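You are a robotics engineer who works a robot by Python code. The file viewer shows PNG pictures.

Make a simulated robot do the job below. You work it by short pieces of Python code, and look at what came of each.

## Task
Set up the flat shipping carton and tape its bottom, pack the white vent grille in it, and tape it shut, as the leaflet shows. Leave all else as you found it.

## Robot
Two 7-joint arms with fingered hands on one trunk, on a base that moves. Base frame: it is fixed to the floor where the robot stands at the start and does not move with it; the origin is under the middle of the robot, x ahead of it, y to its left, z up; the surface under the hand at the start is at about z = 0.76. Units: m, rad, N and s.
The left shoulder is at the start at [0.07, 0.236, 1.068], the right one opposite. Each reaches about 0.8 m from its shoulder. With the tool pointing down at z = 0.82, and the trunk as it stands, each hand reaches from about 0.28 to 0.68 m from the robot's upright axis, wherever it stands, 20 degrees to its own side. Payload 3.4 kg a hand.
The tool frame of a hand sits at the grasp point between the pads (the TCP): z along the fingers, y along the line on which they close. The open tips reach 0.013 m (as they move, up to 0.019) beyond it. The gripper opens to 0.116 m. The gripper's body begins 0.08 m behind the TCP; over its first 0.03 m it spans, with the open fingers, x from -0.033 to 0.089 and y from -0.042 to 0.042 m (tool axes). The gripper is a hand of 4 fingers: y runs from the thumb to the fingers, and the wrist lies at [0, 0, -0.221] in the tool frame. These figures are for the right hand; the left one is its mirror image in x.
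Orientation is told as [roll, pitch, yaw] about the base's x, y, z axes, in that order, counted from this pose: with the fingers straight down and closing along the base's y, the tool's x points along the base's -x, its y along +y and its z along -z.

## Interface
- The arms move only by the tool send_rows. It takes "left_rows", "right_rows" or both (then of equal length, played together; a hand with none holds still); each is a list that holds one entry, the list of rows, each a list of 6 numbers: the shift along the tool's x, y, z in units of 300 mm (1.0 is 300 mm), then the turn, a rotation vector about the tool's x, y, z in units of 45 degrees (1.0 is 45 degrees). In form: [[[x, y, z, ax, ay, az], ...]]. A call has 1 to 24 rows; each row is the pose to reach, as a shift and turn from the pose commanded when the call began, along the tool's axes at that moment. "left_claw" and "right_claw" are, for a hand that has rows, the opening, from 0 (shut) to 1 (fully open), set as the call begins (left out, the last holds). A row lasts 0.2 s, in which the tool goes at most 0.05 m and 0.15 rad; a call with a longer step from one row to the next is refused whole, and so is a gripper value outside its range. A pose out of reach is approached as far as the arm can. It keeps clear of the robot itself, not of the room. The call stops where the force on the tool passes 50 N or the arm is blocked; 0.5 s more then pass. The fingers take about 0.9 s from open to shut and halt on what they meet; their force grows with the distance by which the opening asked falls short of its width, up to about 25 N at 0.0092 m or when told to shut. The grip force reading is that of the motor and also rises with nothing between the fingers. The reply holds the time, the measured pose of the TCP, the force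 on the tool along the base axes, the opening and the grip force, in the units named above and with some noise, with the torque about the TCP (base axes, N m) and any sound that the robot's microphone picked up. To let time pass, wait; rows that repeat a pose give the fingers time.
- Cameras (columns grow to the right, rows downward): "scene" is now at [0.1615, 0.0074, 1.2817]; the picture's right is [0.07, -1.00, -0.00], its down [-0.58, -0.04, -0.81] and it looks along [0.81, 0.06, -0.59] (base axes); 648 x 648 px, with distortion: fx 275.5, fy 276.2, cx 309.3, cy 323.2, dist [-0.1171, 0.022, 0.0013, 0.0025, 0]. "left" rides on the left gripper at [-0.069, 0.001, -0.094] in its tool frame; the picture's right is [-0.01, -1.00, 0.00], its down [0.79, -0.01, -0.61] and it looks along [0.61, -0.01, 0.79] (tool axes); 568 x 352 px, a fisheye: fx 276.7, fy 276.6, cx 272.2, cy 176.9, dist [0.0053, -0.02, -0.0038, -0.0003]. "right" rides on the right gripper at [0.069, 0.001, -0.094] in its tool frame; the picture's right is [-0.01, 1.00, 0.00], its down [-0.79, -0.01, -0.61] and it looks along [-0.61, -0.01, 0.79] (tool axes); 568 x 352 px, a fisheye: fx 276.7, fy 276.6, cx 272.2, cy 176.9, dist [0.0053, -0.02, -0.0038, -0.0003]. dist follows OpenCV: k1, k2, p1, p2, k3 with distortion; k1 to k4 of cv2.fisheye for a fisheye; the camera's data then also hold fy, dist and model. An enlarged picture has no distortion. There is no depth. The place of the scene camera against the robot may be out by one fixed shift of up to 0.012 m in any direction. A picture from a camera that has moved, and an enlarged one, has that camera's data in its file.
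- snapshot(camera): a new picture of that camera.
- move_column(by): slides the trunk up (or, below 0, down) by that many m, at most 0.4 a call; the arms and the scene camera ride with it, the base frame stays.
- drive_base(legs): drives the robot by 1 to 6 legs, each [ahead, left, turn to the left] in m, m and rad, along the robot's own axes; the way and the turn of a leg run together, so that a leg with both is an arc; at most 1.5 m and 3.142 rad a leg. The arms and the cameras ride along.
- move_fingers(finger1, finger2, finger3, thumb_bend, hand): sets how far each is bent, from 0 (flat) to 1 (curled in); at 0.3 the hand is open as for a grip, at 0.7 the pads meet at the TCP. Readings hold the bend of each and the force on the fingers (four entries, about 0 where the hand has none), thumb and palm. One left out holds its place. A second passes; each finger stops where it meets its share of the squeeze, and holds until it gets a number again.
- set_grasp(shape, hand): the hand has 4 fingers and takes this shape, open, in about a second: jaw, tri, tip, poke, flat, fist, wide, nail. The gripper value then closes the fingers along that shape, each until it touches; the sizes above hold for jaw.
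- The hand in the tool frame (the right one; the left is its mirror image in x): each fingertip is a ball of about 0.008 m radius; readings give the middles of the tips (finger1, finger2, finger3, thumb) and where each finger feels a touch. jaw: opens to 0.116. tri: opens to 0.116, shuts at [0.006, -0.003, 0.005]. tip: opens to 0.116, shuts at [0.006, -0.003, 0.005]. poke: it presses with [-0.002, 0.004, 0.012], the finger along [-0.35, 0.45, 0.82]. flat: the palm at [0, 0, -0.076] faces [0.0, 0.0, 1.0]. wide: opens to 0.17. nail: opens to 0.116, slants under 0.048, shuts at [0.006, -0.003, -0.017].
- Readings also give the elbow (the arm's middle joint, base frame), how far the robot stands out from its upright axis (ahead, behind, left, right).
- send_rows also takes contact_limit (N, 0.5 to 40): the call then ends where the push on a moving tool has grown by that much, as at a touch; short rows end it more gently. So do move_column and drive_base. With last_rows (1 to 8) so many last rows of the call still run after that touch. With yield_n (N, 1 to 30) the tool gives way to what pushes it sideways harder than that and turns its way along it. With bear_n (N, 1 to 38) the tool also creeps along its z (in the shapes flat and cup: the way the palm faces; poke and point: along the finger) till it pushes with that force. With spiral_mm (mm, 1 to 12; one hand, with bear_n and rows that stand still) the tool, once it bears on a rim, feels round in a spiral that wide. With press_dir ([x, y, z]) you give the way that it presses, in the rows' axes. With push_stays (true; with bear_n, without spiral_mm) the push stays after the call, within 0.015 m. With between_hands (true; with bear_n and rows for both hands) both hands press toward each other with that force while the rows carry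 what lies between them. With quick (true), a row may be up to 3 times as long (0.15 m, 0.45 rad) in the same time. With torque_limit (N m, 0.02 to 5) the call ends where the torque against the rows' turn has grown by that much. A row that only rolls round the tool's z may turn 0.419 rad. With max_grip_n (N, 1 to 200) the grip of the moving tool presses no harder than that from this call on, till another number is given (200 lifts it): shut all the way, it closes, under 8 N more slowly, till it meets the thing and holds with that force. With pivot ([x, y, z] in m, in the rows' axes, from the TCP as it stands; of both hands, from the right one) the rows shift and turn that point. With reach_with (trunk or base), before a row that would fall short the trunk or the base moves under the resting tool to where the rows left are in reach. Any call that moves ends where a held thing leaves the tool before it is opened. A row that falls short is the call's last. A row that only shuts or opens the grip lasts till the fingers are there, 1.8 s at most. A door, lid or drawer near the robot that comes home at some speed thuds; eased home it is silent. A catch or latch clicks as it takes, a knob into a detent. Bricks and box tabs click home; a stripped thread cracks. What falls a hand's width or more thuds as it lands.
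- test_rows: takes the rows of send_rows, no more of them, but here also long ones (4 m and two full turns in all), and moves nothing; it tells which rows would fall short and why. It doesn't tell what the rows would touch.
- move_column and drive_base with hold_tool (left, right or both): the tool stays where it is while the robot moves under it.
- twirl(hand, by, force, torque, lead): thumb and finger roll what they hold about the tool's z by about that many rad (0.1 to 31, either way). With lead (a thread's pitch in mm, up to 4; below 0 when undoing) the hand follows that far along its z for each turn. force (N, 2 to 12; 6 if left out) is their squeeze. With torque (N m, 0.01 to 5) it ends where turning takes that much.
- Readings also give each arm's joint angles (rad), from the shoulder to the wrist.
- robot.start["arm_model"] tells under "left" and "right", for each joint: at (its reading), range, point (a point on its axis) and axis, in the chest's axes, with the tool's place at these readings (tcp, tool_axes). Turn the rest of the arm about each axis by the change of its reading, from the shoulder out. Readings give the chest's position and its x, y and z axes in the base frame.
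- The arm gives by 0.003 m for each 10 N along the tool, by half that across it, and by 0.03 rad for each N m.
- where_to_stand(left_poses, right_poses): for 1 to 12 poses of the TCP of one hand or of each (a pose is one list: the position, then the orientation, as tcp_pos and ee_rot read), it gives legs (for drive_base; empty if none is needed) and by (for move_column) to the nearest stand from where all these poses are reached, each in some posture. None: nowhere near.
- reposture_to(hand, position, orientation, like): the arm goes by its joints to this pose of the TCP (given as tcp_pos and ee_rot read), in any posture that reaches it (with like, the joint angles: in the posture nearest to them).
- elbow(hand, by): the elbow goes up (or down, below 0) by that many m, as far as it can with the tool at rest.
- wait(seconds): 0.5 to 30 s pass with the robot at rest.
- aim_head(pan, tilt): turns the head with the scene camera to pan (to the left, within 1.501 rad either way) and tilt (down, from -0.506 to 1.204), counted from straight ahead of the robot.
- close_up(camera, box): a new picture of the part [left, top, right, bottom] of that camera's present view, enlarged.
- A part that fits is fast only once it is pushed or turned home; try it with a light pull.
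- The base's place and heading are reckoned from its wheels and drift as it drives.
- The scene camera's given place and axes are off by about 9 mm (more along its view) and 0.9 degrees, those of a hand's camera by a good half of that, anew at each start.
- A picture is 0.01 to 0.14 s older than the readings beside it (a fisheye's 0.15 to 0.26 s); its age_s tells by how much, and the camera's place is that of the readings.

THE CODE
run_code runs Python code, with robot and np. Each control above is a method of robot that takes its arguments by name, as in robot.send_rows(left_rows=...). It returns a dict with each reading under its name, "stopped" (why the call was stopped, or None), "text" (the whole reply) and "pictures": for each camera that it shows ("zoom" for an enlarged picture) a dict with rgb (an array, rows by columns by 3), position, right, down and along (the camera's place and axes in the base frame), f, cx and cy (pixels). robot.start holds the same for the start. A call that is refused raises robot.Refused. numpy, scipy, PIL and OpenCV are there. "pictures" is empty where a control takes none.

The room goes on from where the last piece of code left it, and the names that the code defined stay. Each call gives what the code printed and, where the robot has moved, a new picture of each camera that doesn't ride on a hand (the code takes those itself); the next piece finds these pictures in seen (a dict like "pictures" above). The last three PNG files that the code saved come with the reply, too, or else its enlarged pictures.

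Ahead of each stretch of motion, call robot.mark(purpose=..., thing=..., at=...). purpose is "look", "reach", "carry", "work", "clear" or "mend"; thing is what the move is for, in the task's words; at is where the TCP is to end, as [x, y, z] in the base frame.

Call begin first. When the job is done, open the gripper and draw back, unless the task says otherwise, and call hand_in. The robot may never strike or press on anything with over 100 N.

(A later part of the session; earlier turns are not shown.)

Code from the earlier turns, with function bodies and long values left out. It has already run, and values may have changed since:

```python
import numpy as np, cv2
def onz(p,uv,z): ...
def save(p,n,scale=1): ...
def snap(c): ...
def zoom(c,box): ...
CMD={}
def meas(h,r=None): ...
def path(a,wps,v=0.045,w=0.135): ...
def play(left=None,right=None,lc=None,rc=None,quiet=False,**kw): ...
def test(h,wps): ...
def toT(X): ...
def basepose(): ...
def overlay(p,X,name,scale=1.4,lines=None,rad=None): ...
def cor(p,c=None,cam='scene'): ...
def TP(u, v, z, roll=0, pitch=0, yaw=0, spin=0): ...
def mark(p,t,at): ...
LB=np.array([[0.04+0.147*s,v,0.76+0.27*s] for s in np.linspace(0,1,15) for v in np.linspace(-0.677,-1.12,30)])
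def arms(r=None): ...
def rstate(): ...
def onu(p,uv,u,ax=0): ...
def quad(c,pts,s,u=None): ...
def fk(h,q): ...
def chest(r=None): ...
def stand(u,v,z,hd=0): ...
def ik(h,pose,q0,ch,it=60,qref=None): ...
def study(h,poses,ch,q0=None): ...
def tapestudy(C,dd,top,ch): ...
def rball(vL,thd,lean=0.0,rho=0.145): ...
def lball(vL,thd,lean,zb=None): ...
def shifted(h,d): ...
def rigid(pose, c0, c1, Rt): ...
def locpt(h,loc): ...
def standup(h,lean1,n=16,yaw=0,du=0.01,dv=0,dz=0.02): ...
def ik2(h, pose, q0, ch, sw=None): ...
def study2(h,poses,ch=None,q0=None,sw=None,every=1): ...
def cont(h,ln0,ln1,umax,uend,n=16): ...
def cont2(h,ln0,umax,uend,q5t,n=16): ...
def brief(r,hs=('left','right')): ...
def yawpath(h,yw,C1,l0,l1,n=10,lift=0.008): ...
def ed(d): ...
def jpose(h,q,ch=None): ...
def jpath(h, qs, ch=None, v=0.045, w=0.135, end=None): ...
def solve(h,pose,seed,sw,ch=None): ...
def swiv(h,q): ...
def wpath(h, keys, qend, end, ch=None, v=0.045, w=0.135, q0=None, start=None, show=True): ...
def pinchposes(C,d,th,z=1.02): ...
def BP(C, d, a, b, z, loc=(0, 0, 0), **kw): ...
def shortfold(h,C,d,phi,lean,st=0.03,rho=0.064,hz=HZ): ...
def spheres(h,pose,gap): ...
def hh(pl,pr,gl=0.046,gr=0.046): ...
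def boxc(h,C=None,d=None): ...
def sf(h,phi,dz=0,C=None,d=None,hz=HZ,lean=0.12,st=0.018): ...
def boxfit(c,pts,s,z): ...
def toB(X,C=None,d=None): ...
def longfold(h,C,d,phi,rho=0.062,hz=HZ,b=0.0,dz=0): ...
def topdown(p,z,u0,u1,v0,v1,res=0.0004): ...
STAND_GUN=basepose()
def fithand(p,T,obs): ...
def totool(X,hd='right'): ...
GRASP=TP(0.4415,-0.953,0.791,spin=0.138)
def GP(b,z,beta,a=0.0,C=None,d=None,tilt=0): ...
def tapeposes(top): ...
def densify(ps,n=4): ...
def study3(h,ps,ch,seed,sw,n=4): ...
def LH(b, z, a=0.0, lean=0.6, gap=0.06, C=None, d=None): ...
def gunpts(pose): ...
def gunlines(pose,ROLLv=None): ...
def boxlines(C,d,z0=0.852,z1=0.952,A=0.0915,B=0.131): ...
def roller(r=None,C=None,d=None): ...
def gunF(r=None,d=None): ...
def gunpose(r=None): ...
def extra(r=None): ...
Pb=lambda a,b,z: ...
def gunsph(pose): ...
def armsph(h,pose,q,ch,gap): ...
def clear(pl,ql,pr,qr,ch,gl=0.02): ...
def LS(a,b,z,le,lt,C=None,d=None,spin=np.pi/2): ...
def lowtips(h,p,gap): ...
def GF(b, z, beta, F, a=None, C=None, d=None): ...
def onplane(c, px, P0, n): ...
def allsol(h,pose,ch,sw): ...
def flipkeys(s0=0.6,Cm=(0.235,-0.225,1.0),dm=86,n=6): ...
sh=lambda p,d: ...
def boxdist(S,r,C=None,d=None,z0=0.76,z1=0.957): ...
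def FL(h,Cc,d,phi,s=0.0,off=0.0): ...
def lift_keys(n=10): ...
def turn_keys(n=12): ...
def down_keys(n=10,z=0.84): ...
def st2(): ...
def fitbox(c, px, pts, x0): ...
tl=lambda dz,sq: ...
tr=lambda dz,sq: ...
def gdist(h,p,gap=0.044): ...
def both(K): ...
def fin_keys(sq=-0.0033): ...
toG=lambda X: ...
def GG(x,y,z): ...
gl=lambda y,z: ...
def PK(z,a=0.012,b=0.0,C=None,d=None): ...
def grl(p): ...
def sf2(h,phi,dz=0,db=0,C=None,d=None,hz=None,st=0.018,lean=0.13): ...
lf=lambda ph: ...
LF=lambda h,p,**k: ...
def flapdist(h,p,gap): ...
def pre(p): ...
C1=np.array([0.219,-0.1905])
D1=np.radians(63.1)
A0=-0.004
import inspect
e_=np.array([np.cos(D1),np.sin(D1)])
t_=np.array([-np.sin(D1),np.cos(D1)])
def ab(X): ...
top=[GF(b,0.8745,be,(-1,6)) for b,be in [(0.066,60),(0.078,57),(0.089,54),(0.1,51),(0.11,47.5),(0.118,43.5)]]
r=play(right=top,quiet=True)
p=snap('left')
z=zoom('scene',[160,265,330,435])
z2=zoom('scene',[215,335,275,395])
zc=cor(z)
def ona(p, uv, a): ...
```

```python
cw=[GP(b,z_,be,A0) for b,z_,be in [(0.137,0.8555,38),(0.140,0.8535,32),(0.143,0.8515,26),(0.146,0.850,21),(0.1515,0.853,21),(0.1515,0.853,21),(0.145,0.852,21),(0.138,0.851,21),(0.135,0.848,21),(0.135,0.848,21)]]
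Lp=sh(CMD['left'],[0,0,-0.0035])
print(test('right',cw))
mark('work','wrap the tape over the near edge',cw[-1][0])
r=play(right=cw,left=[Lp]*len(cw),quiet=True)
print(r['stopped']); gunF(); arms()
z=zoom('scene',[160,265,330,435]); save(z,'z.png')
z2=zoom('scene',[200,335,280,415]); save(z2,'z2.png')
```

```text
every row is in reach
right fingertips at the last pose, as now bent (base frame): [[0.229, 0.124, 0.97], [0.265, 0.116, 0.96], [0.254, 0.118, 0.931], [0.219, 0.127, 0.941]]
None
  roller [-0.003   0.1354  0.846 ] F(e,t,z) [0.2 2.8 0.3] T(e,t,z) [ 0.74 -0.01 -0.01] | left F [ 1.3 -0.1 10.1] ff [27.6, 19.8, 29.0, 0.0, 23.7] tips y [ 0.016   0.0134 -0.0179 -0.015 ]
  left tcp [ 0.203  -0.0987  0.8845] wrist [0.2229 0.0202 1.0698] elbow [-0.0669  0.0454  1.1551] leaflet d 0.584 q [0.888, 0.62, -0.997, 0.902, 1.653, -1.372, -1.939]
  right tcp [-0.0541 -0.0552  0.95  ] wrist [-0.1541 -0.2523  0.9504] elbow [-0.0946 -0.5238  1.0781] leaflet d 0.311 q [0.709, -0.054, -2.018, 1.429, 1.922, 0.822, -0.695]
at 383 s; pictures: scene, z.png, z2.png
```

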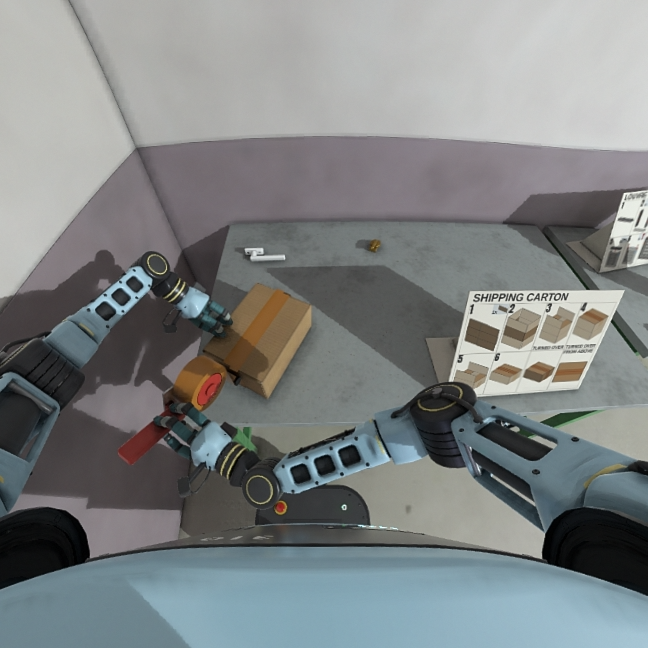

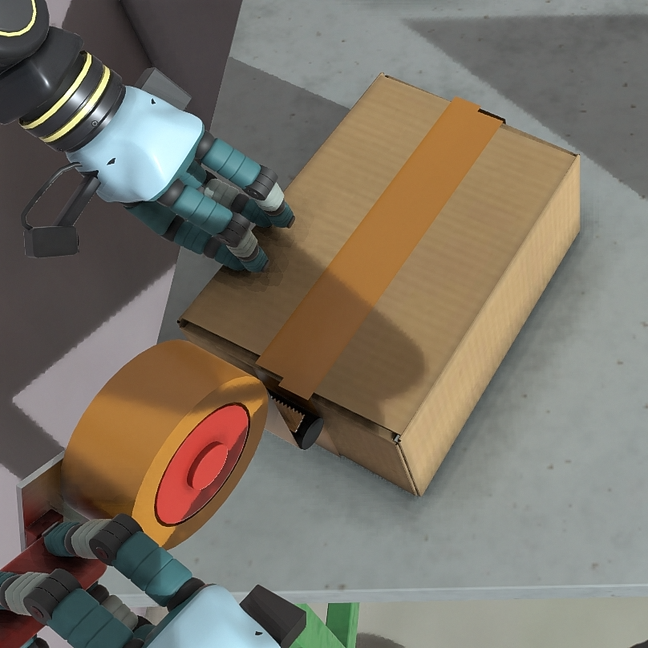

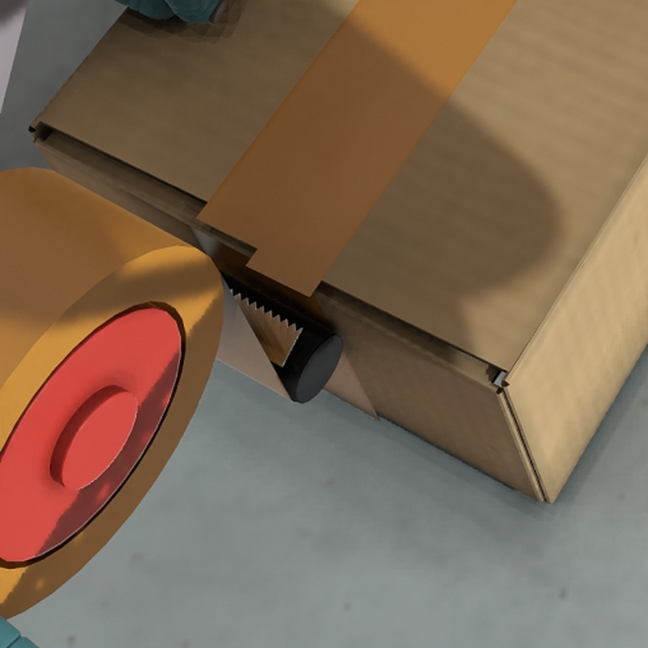

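```python
print(ona(cor(z2),(320,368),-0.0265))
dw=[GP(b,z_,21,A0) for b,z_ in [(0.1325,0.849),(0.132,0.849),(0.132,0.842),(0.132,0.834),(0.132,0.826),(0.132,0.818)]]
Lp=sh(CMD['left'],[0,0,-0.003])
mark('work','roll the tape tail down the near wall',dw[-1][0])
r=play(right=dw,left=[Lp]*len(dw),quiet=True)
print(r['stopped']); gunF(); arms()
z=zoom('scene',[160,265,330,435]); save(z,'z.png')
z2=zoom('scene',[200,335,280,415]); save(z2,'z2.png')
```

```text
[-0.0265  0.1476  0.8312]
None
  roller [-0.0038  0.133   0.8152] F(e,t,z) [ 0.4  4.5 -0.1] T(e,t,z) [ 0.84  0.01 -0.03] | left F [ 2.  -1.3 15.4] ff [28.5, 19.4, 29.5, 0.0, 24.1] tips y [ 0.016   0.0134 -0.0193 -0.0153]
  left tcp [ 0.2028 -0.0995  0.8855] wrist [0.2229 0.0189 1.071 ] elbow [-0.0663  0.0431  1.1552] leaflet d 0.584 q [0.892, 0.613, -0.997, 0.888, 1.649, -1.374, -1.944]
  right tcp [-0.0517 -0.0566  0.9197] wrist [-0.1521 -0.2535  0.9205] elbow [-0.1033 -0.5163  1.0758] leaflet d 0.320 q [0.684, -0.094, -2.066, 1.293, 1.834, 0.84, -0.552]
at 385 s; pictures: scene, z.png, z2.png
```

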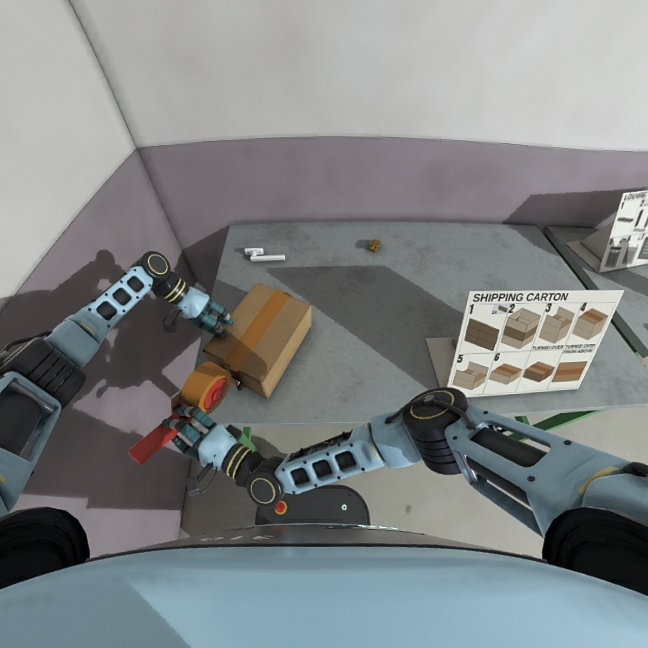

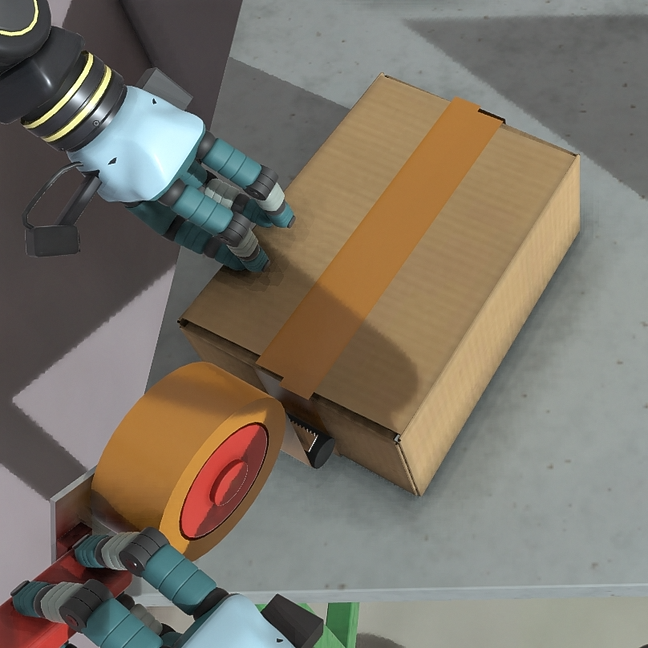

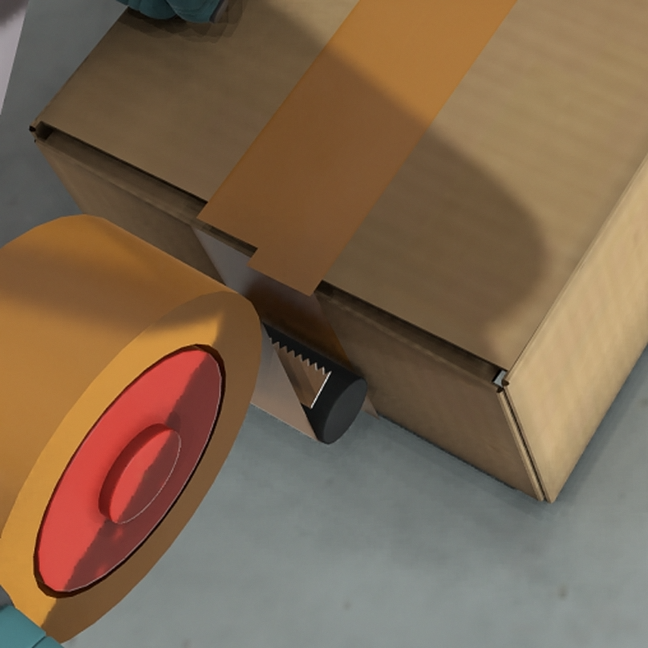

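```python
def onb(p,uv,b):
    X0=np.ravel(onz(p,uv,0.9)); X1=np.ravel(onz(p,uv,0.7))
    A_,B_=ab(X0),ab(X1)
    s=(b-A_[1])/(B_[1]-A_[1]); return np.round(A_+s*(B_-A_),4)
c2=cor(z2)
print('roller',onb(c2,(342,408),0.1435),ona(c2,(342,408),-0.0265))
print('edge',onb(c2,(318,290),0.133),'corner',onb(c2,(503,385),0.136),'bottom tape',onb(c2,(380,420),0.133),'bottom corner',onb(c2,(550,502),0.136))
print('stuck to',onb(c2,(358,370),0.133))
```

```text
roller [-0.0189  0.1435  0.7803] [-0.0265  0.1478  0.7981]
edge [-0.0223  0.133   0.8566] corner [-0.0937  0.136   0.8642] bottom tape [-0.0191  0.133   0.7462] bottom corner [-0.0946  0.136   0.7646]
stuck to [-0.0214  0.133   0.7931]
at 385 s; pictures: none, as the robot has not moved
```

```python
cut=path(CMD['right'],[GP(0.1325,0.814,36,A0),GP(0.1345,0.811,48,A0),GP(0.1355,0.814,61,A0)])
print(len(cut),test('right',cut))
mark('work','cut the tape with the blade',cut[-1][0])
r=play(right=cut,quiet=True)
print(r['stopped'], [l for l in r['text'].split('\n') if 'sound' in l.lower() or 'heard' in l.lower()]); gunF(); arms()
z=zoom('scene',[160,265,330,435]); save(z,'z.png')
p=snap('left'); save(p,'left.png')
```

```text
6 every row is in reach
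right fingertips at the last pose, as now bent (base frame): [[0.347, 0.099, 1.027], [0.363, 0.094, 0.993], [0.336, 0.102, 0.977], [0.321, 0.105, 1.012]]
None []
  roller [-0.001   0.1389  0.8158] F(e,t,z) [-0.3  4.3  2.3] T(e,t,z) [0.74 0.04 0.02] | left F [ 2.7  0.8 17.3] ff [27.6, 19.7, 29.2, 0.0, 23.6] tips y [ 0.0165  0.0134 -0.0182 -0.0142]
  left tcp [ 0.2027 -0.1001  0.8842] wrist [0.2237 0.0188 1.0693] elbow [-0.0663  0.0431  1.1552] leaflet d 0.583 q [0.892, 0.613, -0.997, 0.887, 1.651, -1.375, -1.946]
  right tcp [ 0.0379 -0.1001  1.0042] wrist [-0.0612 -0.2976  1.0042] elbow [-0.0587 -0.5886  1.1095] leaflet d 0.269 q [0.862, 0.178, -1.838, 1.618, 1.958, 0.609, 0.023]
at 386 s; pictures: scene, z.png, left.png
```

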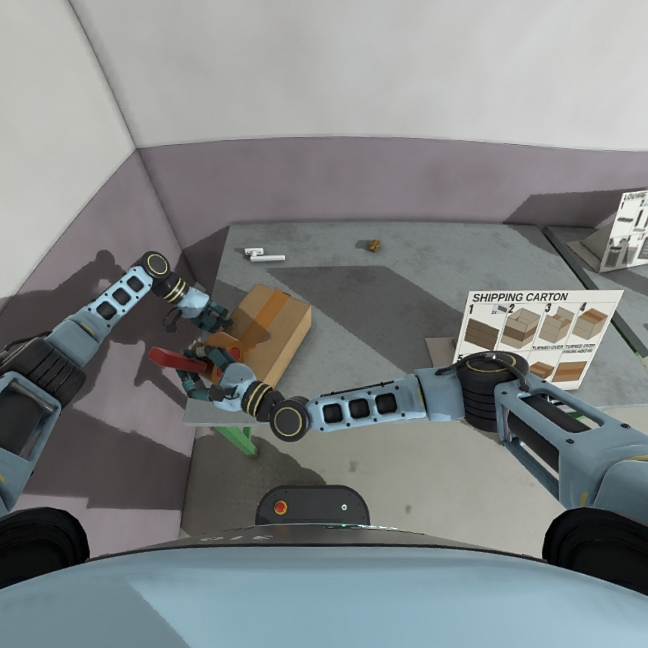

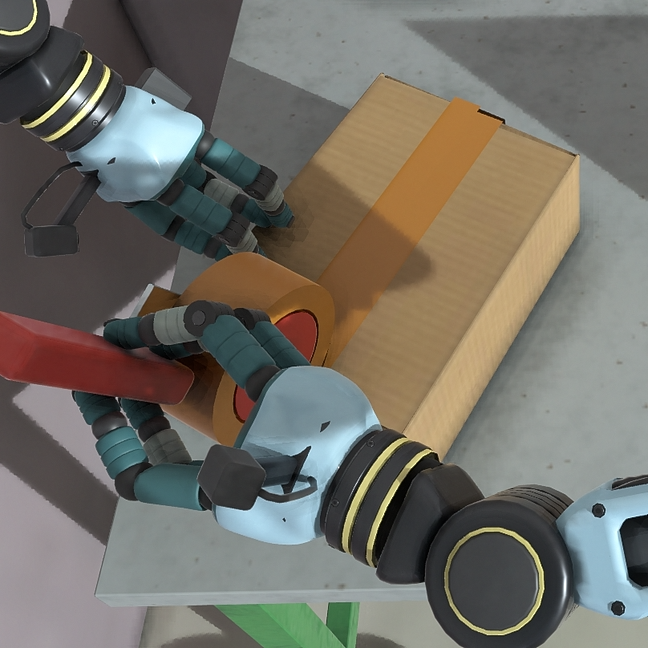

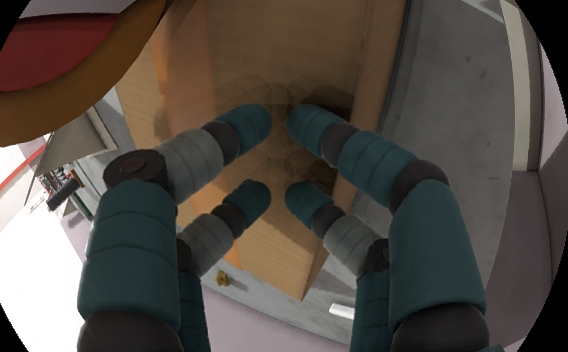

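```python
print(r['text'])
p=snap('right'); save(p,'right.png')
```

```text
clock: 386.4
left_tcp_pos: [0.499, 0.1416, 0.8842]
left_ee_rot: [0.564, 0.133, 3.019]
left_contact_force: [-0.2, 2.8, 17.3]
left_ft_torque: [0.17, 0.33, -0.1]
left_finger_gap: 0.0045
left_grip_force: 0.0
left_shape: jaw
left_bend: [0.68, 0.68, 0.68, 0.68]
left_finger forces: [0.0, 0.1, 0.0, 0.0, 17.5, 0.1]
left_fingertips: [[-0.0195, 0.0106, 0.005], [0.0186, 0.0106, 0.0055], [0.0188, -0.0107, 0.0056], [-0.0183, -0.0113, 0.0049]]
left_touch: [-, -, -, [-0.0235, -0.011, 0.0144]]
left_joint angles: [0.892, 0.613, -0.997, 0.887, 1.651, -1.375, -1.946]
left_elbow: [0.2023, 0.2111, 1.1552]
right_tcp_pos: [0.3397, 0.0994, 1.0042]
right_ee_rot: [1.571, 1.079, -0.206]
right_contact_force: [-4.3, 0.6, -1.1]
right_ft_torque: [0.12, 0.73, 0.02]
right_finger_gap: 0.016
right_grip_force: 24.9
right_shape: jaw
right_bend: [0.64, 0.67, 0.63, 0.65]
right_finger forces: [27.6, 19.7, 29.2, 0.0, 23.6, 0.0]
right_fingertips: [[0.0188, 0.0165, 0.0044], [-0.0191, 0.0134, 0.0029], [-0.0196, -0.0182, 0.0051], [0.0188, -0.0142, 0.0053]]
right_touch: [[0.0196, 0.0127, 0.0049], [-0.0172, 0.0081, 0.0037], [-0.0195, -0.0141, 0.004], [0.0179, -0.0103, 0.0044]]
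right_joint angles: [0.862, 0.178, -1.838, 1.618, 1.958, 0.609, 0.023]
right_elbow: [0.3714, -0.3976, 1.1095]
right joints allow a turn about the tool's z of: [4.538, -3.491]
trunk travel left (down, up): [-0.798, 0.142]
robot x, y, heading: [0.0404, -0.2198, 0.262]
stands out: [0.596, 0.263, 0.447, 0.317]
chest position: [0.0405, -0.2159, 1.2929]
chest axes: [[0.9665, 0.2566, 0.0], [-0.2566, 0.9665, -0.0011], [-0.0003, 0.0011, 1.0]]
head pan, tilt: [-0.002, 0.949]
stops so far: 2, the hardest at 62 N
at 386 s; pictures: right.png
```

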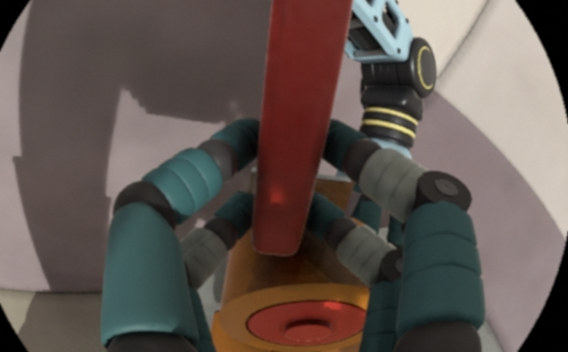

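```python
r=play(right=[GP(0.131,0.8135,62,A0),GP(0.127,0.813,62.5,A0)],quiet=True)
print(r['stopped']); gunF()
```

```text
None
  roller [-0.0017  0.1353  0.8194] F(e,t,z) [0.1 9.6 9.5] T(e,t,z) [ 0.99 -0.03  0.01] | left F [ 2.1 -1.4 17.3] ff [29.0, 18.2, 31.4, 0.0, 23.7] tips y [ 0.0183  0.0118 -0.0191 -0.0142]
at 387 s; pictures: scene
```

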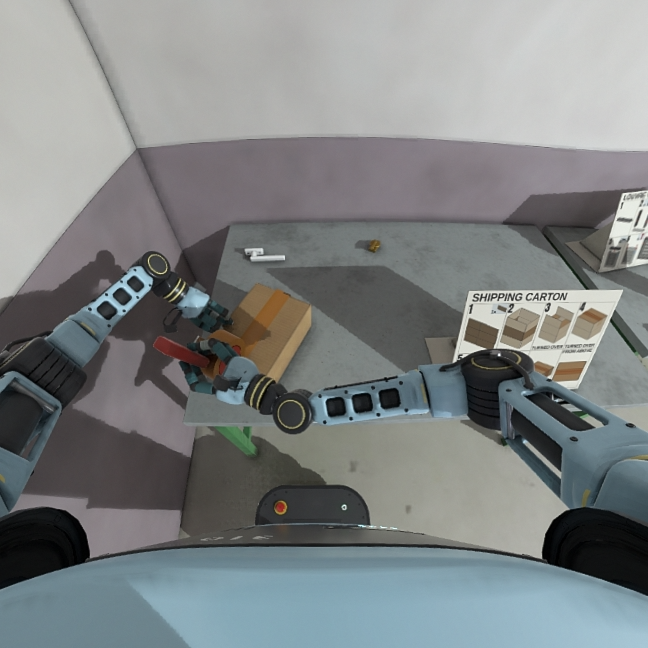

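```python
bk=path(CMD['right'],[GP(0.139,0.815,57,A0),GP(0.147,0.817,42,A0)])
mark('clear','draw the tape gun back from the cut',bk[-1][0])
r=play(right=bk,quiet=True)
print(r['stopped']); gunF()
z=zoom('scene',[160,265,330,435]); save(z,'z.png')
z2=zoom('scene',[200,335,280,415]); save(z2,'z2.png')
```

```text
None
  roller [-0.0063  0.1447  0.8179] F(e,t,z) [ 0.5 -0.8  0.1] T(e,t,z) [0.3  0.04 0.  ] | left F [ 2.8  1.7 18.7] ff [24.8, 22.9, 24.8, 0.0, 25.6] tips y [ 0.0171  0.0138 -0.017  -0.0142]
at 389 s; pictures: scene, z.png, z2.png
```

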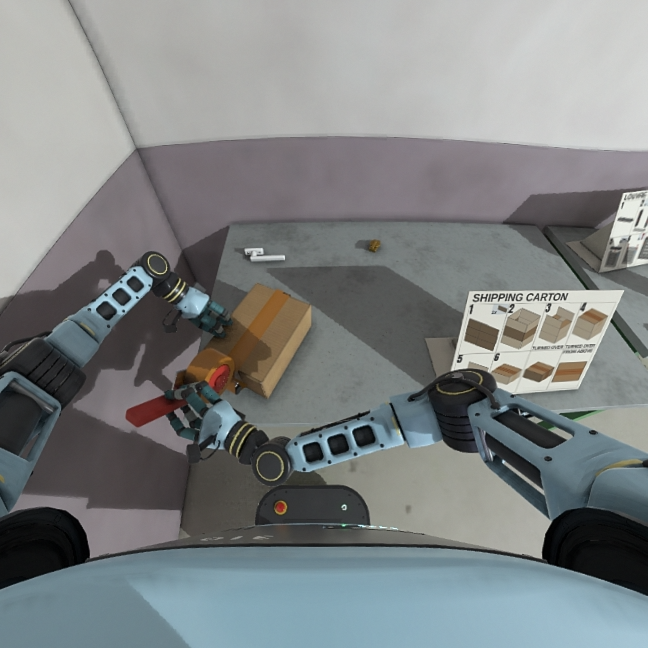

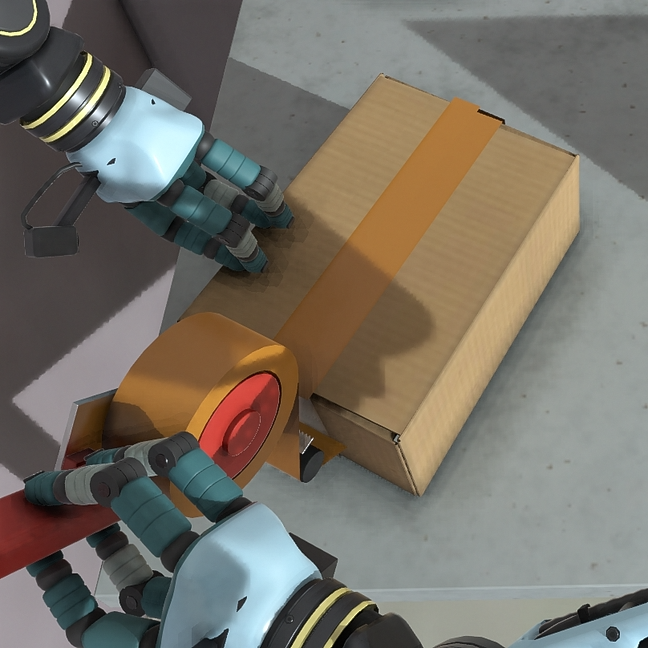

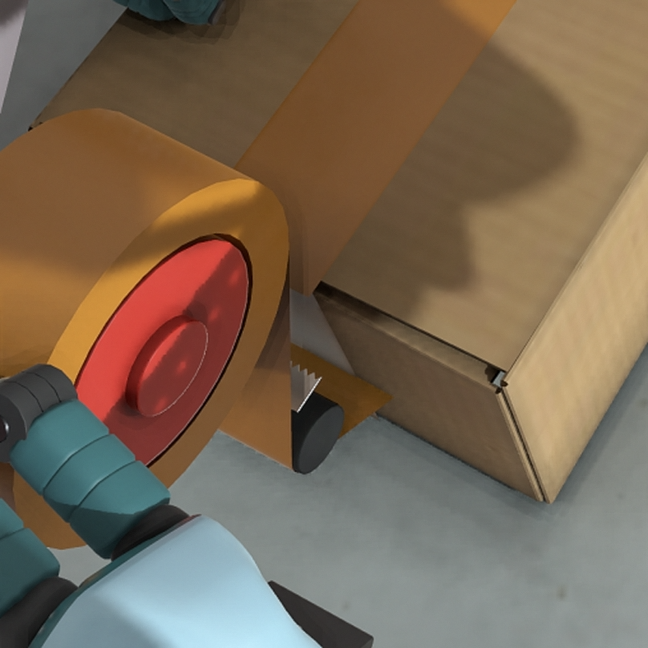

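```python
r=play(right=[GP(0.158,0.817,41,A0),GP(0.169,0.817,40,A0)],quiet=True)
print(r['stopped']); gunF()
z2=zoom('scene',[195,335,285,425]); save(z2,'z2.png')
```

```text
None
  roller [-0.0042  0.1645  0.8182] F(e,t,z) [-0.8 -0.3 -0.2] T(e,t,z) [0.29 0.01 0.  ] | left F [ 2.5  0.4 18.9] ff [25.0, 22.6, 24.8, 0.1, 25.6] tips y [ 0.0171  0.0138 -0.017  -0.0142]
at 390 s; pictures: scene, z2.png
```

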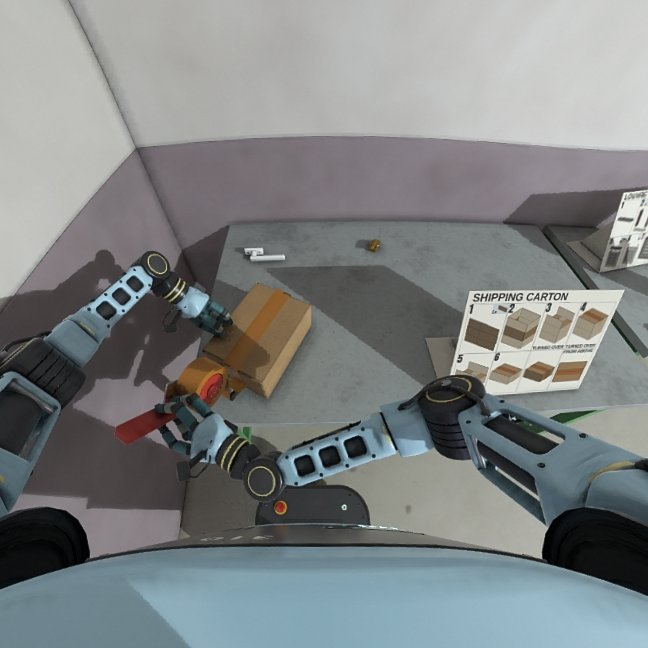

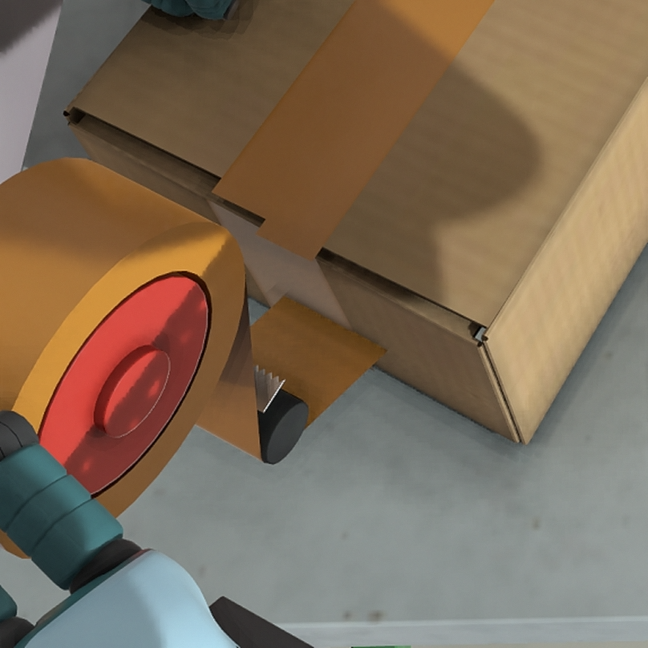

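```python
try:
    g=gunpose(); print(g)
except Exception as ex: print('err',ex)
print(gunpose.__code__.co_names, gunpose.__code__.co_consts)
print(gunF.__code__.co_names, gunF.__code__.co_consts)
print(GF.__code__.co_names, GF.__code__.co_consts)
z=zoom('scene',[110,335,280,505]); 
gl=gunlines(meas('right'))
print(type(gl), len(gl))
save(z,'z.png')
pr=snap('right'); save(pr,'right.png',1.5)
```

```text
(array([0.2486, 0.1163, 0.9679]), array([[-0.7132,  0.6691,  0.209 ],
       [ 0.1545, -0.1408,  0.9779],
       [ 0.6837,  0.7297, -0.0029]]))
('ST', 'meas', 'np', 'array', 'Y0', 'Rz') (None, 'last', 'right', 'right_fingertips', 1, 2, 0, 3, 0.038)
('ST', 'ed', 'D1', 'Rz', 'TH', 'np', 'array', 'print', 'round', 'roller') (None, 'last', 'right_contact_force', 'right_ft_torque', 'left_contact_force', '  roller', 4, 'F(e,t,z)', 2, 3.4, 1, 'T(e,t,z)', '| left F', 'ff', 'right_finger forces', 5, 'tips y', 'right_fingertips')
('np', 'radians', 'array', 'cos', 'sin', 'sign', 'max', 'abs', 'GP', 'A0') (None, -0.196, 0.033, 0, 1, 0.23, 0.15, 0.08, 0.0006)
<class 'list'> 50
at 390 s; pictures: z.png, right.png
```

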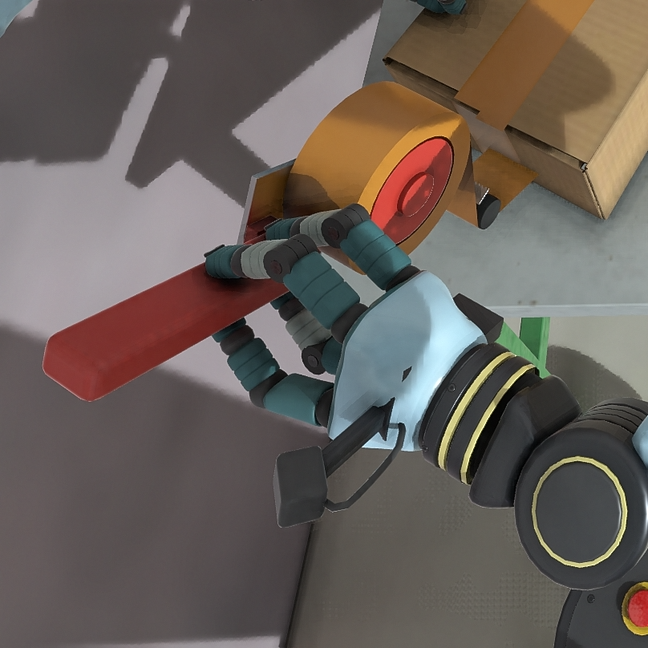

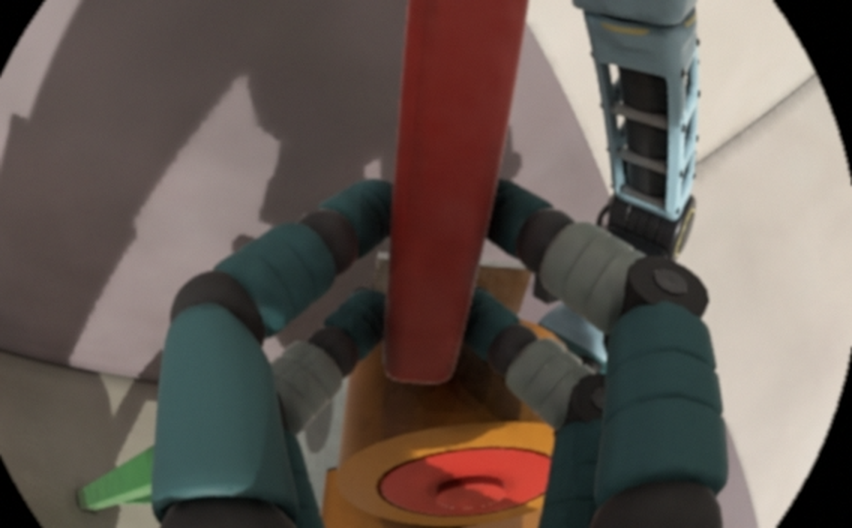

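```python
g=gunpose()
ROLLv=np.array([-0.196,-0.033,0])
def gunreal(g):
    c=g[0]+g[1]@ROLLv
    x=g[1][:,0]; be=np.degrees(np.arctan2(x[2],np.hypot(x[0],x[1])))
    return ab(c),round(be,1)
print('model by fingertips',gunreal(g),'by tool',gunreal(meas('right')))
z2=zoom('scene',[195,335,285,425]); c2=cor(z2)
L=gunlines(g)
print(L[0])
try:
    overlay(c2,np.zeros((0,3)),'ov.png',scale=1.4,lines=L)
except Exception as ex:
    print('err',ex)
for nm,uv in [('roller end',(283,427)),('hub',(140,392)),('blade corner',(284,380)),('blade base',(263,411)),('anchor R',(386,351)),('anchor L',(287,294))]:
    print(nm,[ona(c2,uv,a) for a in (-0.028,-0.031,-0.034)], onb(c2,uv,0.133))
```

```text
model by fingertips (array([-0.0042,  0.1746,  0.8098]), np.float64(43.1)) by tool (array([-0.0042,  0.1645,  0.8182]), np.float64(39.6))
(array([0.3521, 0.0661, 0.8181]), array([0.3558, 0.0653, 0.8208]))
roller end [array([-0.028 ,  0.1807,  0.8113]), array([-0.031 ,  0.182 ,  0.8182]), array([-0.034 ,  0.1834,  0.8252])] [0.079  0.133  0.5642]
hub [array([-0.028 ,  0.2113,  0.9165]), array([-0.031 ,  0.2124,  0.9223]), array([-0.034 ,  0.2134,  0.9281])] [0.205  0.133  0.4648]
blade corner [array([-0.028 ,  0.171 ,  0.8339]), array([-0.031 ,  0.1724,  0.8406]), array([-0.034 ,  0.1739,  0.8473])] [0.0509 0.133  0.6578]
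blade base [array([-0.028 ,  0.1834,  0.8336]), array([-0.031 ,  0.1847,  0.8403]), array([-0.034,  0.186,  0.847])] [0.0878 0.133  0.5754]
anchor R [array([-0.028 ,  0.1298,  0.7701]), array([-0.031 ,  0.1317,  0.7775]), array([-0.034 ,  0.1335,  0.7848])] [-0.0333  0.133   0.7829]
anchor L [array([-0.028 ,  0.1537,  0.8721]), array([-0.031 ,  0.1553,  0.8784]), array([-0.034 ,  0.157 ,  0.8847])] [0.0103 0.133  0.7919]
at 390 s; pictures: ov.png
```

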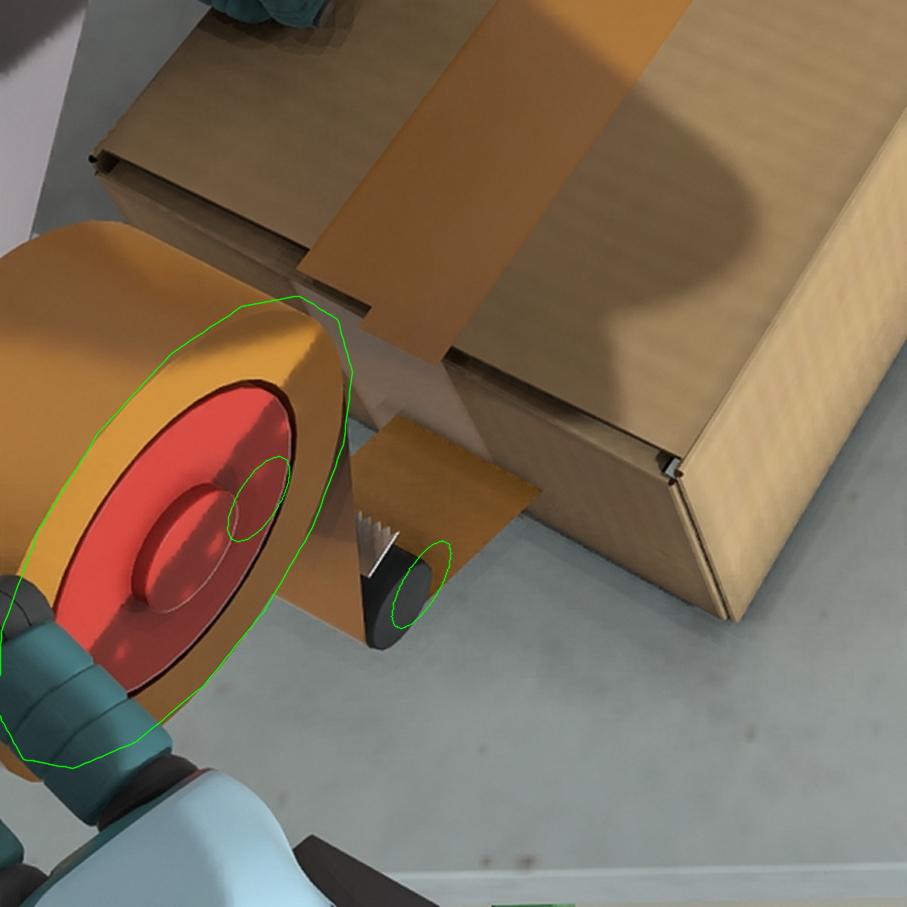

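```python
ap=path(CMD['right'],[GP(0.152,0.819,47,A0),GP(0.139,0.820,52,A0)])
mark('mend','cut the tape with the blade',GP(0.118,0.827,52,A0)[0])
r=play(right=ap,quiet=True); gunF(); print(gunreal(gunpose()))
z2=zoom('scene',[195,335,285,425]); save(z2,'z2.png')
pu=[GP(0.139-0.004*i,0.820+0.0012*max(0,i-1),52,A0) for i in range(1,9)]
r=play(right=pu,quiet=True,contact_limit=7.5)
print(r['stopped']); gunF(); print(gunreal(gunpose()))
z=zoom('scene',[195,335,285,425]); save(z,'z.png')
```

```text
roller [-0.0037  0.1341  0.8224] F(e,t,z) [ 0.4 -0.5 -0.6] T(e,t,z) [ 0.25 -0.01  0.  ] | left F [ 2.5  0.2 18. ] ff [25.5, 22.6, 24.7, 0.1, 25.6] tips y [ 0.0171  0.0138 -0.017  -0.014 ]
(array([-0.0038,  0.1461,  0.8161]), np.float64(55.1))
stopped in row 8 (right hand): the force on the tool changed by as much as was asked; the commanded pose now lies on the row's line, as far along as the tool got
  roller [-0.0042  0.1215  0.8251] F(e,t,z) [ 0.6  3.8 -0.1] T(e,t,z) [ 0.74 -0.01 -0.04] | left F [-2.   0.1  8.8] ff [27.7, 20.3, 27.9, 0.0, 24.8] tips y [ 0.0175  0.0115 -0.0191 -0.0136]
(array([-0.0041,  0.1471,  0.8138]), np.float64(61.2))
at 394 s; pictures: scene, z2.png, z.png
```

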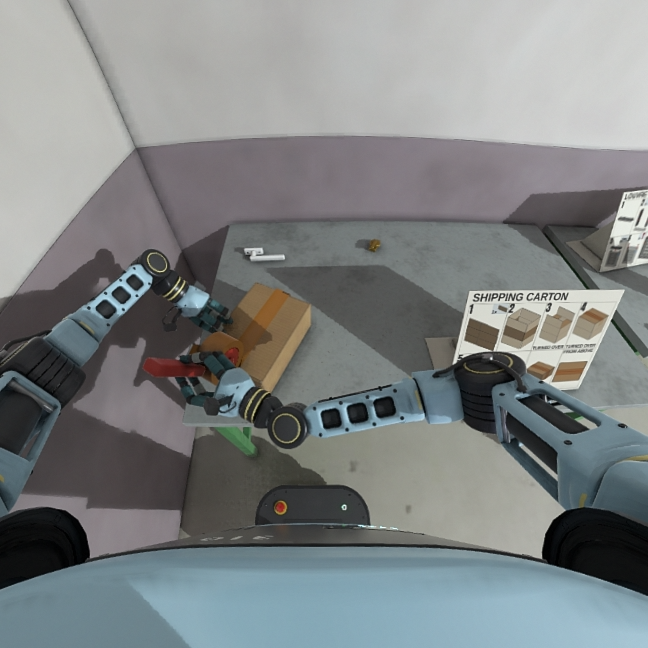

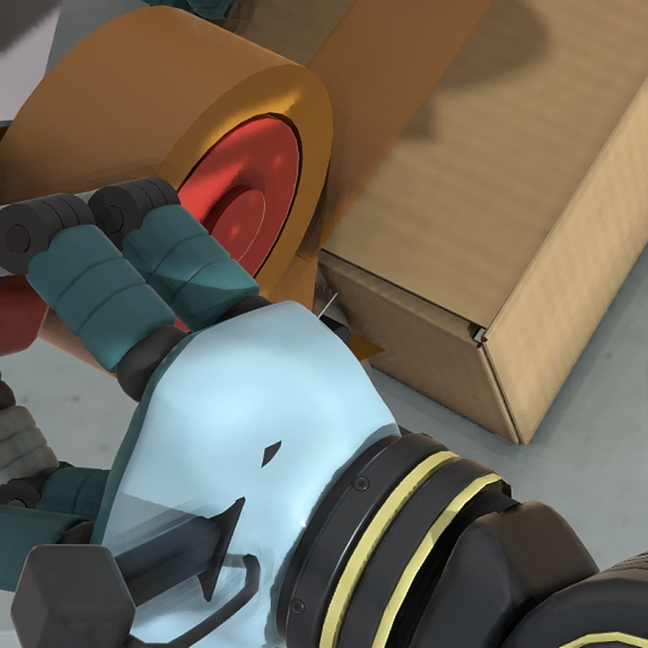

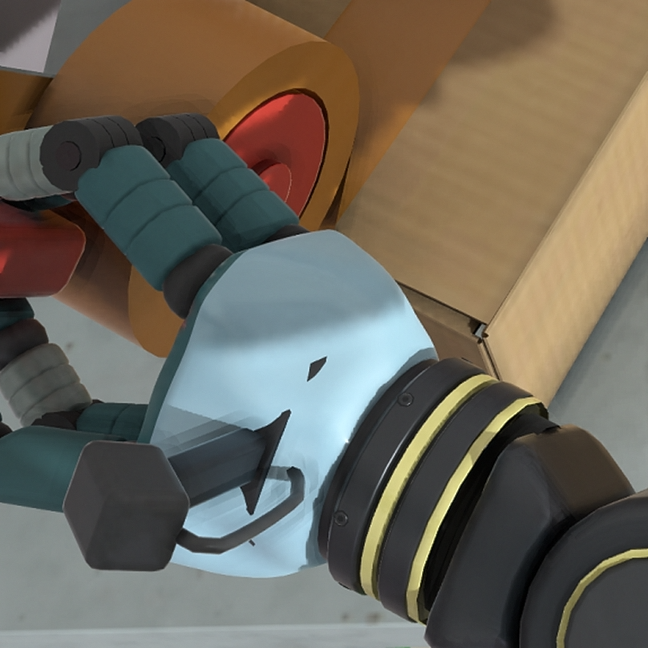

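```python
print(gunreal(CMD['right']))
bk=path(CMD['right'],[GP(0.138,0.823,50,A0),GP(0.150,0.822,42,A0)])
mark('clear','draw the tape gun back from the cut',bk[-1][0])
r=play(right=bk,quiet=True)
print(r['stopped']); gunF(); print(gunreal(gunpose()))
z2=zoom('scene',[195,335,285,425]); save(z2,'z2.png')
```

```text
(array([-0.0042,  0.1215,  0.8251]), np.float64(53.6))
None
  roller [-0.0038  0.1423  0.8216] F(e,t,z) [-0.9  0.1 -1.3] T(e,t,z) [ 0.25 -0.02  0.02] | left F [-1.2  1.   6.4] ff [24.9, 21.3, 25.4, 0.0, 23.8] tips y [ 0.0175  0.0142 -0.017  -0.0126]
(array([-0.0038,  0.1555,  0.8113]), np.float64(44.9))
at 395 s; pictures: scene, z2.png
```

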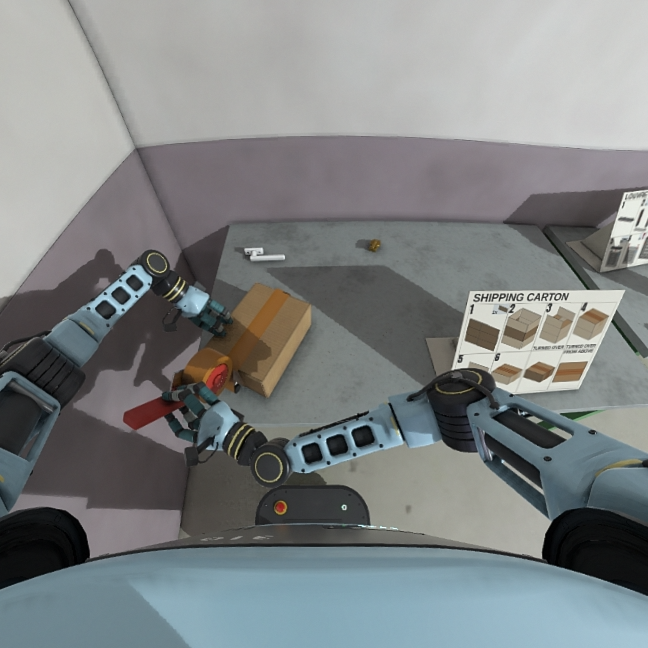

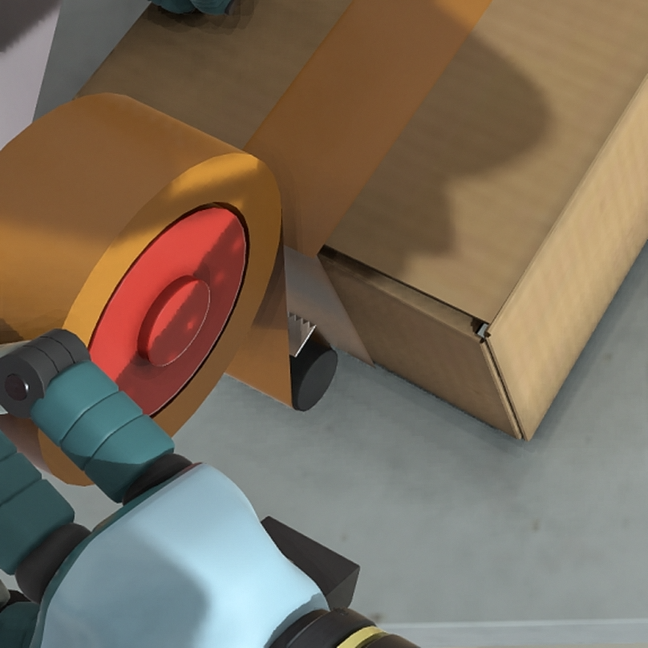

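```python
for n in ['qe','Rend','GRASP','STAND_GUN','PARKm','LB']:
    v=globals().get(n); print(n, v if n!='LB' else np.shape(v))
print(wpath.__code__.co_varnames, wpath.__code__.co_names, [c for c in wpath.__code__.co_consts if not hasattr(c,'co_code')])
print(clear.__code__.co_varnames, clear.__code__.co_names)
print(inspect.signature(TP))
print(np.round(LB[[0,len(LB)//2,-1]],3), LB.min(0), LB.max(0))
arms()
```

```text
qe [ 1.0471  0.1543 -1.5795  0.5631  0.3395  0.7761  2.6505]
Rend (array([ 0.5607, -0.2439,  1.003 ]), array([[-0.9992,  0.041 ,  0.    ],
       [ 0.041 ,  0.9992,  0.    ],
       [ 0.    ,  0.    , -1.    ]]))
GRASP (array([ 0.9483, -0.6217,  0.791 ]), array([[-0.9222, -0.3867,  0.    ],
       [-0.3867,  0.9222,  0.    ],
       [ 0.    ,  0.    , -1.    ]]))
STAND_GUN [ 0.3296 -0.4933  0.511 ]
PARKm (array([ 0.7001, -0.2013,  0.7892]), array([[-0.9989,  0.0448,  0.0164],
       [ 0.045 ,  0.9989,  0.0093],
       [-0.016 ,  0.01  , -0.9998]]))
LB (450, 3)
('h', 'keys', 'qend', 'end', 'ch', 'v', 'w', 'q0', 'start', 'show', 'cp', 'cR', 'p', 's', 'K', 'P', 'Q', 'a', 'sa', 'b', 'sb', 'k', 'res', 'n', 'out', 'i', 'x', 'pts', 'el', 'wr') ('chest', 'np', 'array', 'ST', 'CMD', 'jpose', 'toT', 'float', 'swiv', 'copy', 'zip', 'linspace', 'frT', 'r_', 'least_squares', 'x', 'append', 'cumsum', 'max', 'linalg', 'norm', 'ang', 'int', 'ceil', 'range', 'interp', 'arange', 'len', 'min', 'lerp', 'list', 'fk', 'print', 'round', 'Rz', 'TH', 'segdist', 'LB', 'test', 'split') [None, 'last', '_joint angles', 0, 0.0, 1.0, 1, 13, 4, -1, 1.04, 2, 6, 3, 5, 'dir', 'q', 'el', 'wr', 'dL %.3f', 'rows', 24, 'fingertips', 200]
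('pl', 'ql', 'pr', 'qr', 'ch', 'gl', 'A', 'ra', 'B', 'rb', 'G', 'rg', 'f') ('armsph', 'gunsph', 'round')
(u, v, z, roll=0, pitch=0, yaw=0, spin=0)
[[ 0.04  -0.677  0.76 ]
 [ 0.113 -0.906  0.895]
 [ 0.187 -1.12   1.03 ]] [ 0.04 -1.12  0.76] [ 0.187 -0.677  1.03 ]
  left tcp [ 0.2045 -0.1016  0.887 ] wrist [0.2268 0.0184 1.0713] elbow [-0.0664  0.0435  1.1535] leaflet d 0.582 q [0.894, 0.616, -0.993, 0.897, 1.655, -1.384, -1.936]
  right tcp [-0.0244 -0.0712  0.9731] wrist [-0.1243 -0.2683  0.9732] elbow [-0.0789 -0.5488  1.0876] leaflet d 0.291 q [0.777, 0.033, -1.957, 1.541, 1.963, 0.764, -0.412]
at 395 s; pictures: none, as the robot has not moved
```

```python
def Rz_(a): return np.array([[np.cos(a),-np.sin(a),0],[np.sin(a),np.cos(a),0],[0,0,1]])
bp=basepose(); print(bp)
def rebase(p,bfrom,bto):
    R=Rz_(bto[2]-bfrom[2]); 
    x=R@(p[0]-np.array([bfrom[0],bfrom[1],0]))+np.array([bto[0],bto[1],0])
    return (x,R@p[1])
UP=(GRASP[0]+np.array([0,0,1.125-0.791]),GRASP[1])
UPnow=rebase(UP,STAND_GUN,bp); print('carry pose now',toT(UPnow[0]))
ch=chest()
for sw in (0.9,1.2,1.4):
    print('sw',sw)
    try:
        s=solve('right',UPnow,np.array([0.84,0.52,-0.96,1.45,0.93,-1.66,-0.55]),sw,ch); print(s)
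    except Exception as ex: print(ex)
am=robot.start['arm_model']['right']
print([j['range'] for j in am['joints']] if 'joints' in am else am)
```

```text
[ 0.0405 -0.2198  0.262 ]
carry pose now [ 0.145  -0.7451  1.125 ]
sw 0.9
right solve err 0.000 [ 0.85  0.97 -0.37  1.56  1.12 -2.1  -1.22] el [-0.12 -0.78  1.2 ] wr [ 0.15 -0.75  1.35]
[ 0.8517  0.9654 -0.3721  1.5647  1.1206 -2.0973 -1.223 ]
sw 1.2
right solve err 0.000 [ 1.1   1.15 -0.79  1.56  1.37 -1.91 -1.15] el [-0.14 -0.81  1.25] wr [ 0.15 -0.75  1.35]
[ 1.0997  1.151  -0.7927  1.5647  1.3733 -1.9068 -1.1527]
sw 1.4
right solve err 0.000 [ 1.44  1.23 -1.24  1.56  1.53 -1.77 -1.14] el [-0.15 -0.81  1.29] wr [ 0.15 -0.75  1.35]
[ 1.4387  1.2294 -1.2435  1.5646  1.5263 -1.7738 -1.136 ]
{'at': [1.40953, 0.92433, -1.00566, 1.66347, -1.63642, 2.01114, 2.26683], 'range': [[-1.15192, 2.96706], [-0.40143, 2.56563], [-2.56563, 2.56563], [0.03491, 2.51327], [-2.86234, 2.86234], [-2.00713, 2.00713], [-3.00197, 3.00197]], 'point': [[0.0666, -0.1686, 0.0004], [0.0666, -0.2355, 0.0004], [0.1154, -0.301, -0.0073], [0.2508, -0.4393, -0.0133], [0.337, -0.4043, 0.0268], [0.4797, -0.2845, 0.1155], [0.48, -0.2845, 0.0605]], 'axis': [[0.0, -1.0, 0.0005], [-0.1574, -0.0005, -0.9875], [0.5949, -0.7982, -0.0944], [-0.2892, -0.3222, 0.9014], [0.6917, 0.5806, 0.4294], [-0.6414, 0.7672, -0.0042], [0.0054, -0.001, -1.0]], 'slides': [False, False, False, False, False, False, False], 'tcp': [0.4809, -0.2847, -0.1059], 'tool_axes': [[-1.0, -0.0002, -0.0054], [-0.0002, 1.0, -0.001], [0.0054, -0.001, -1.0]]}
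at 395 s; pictures: none, as the robot has not moved
```

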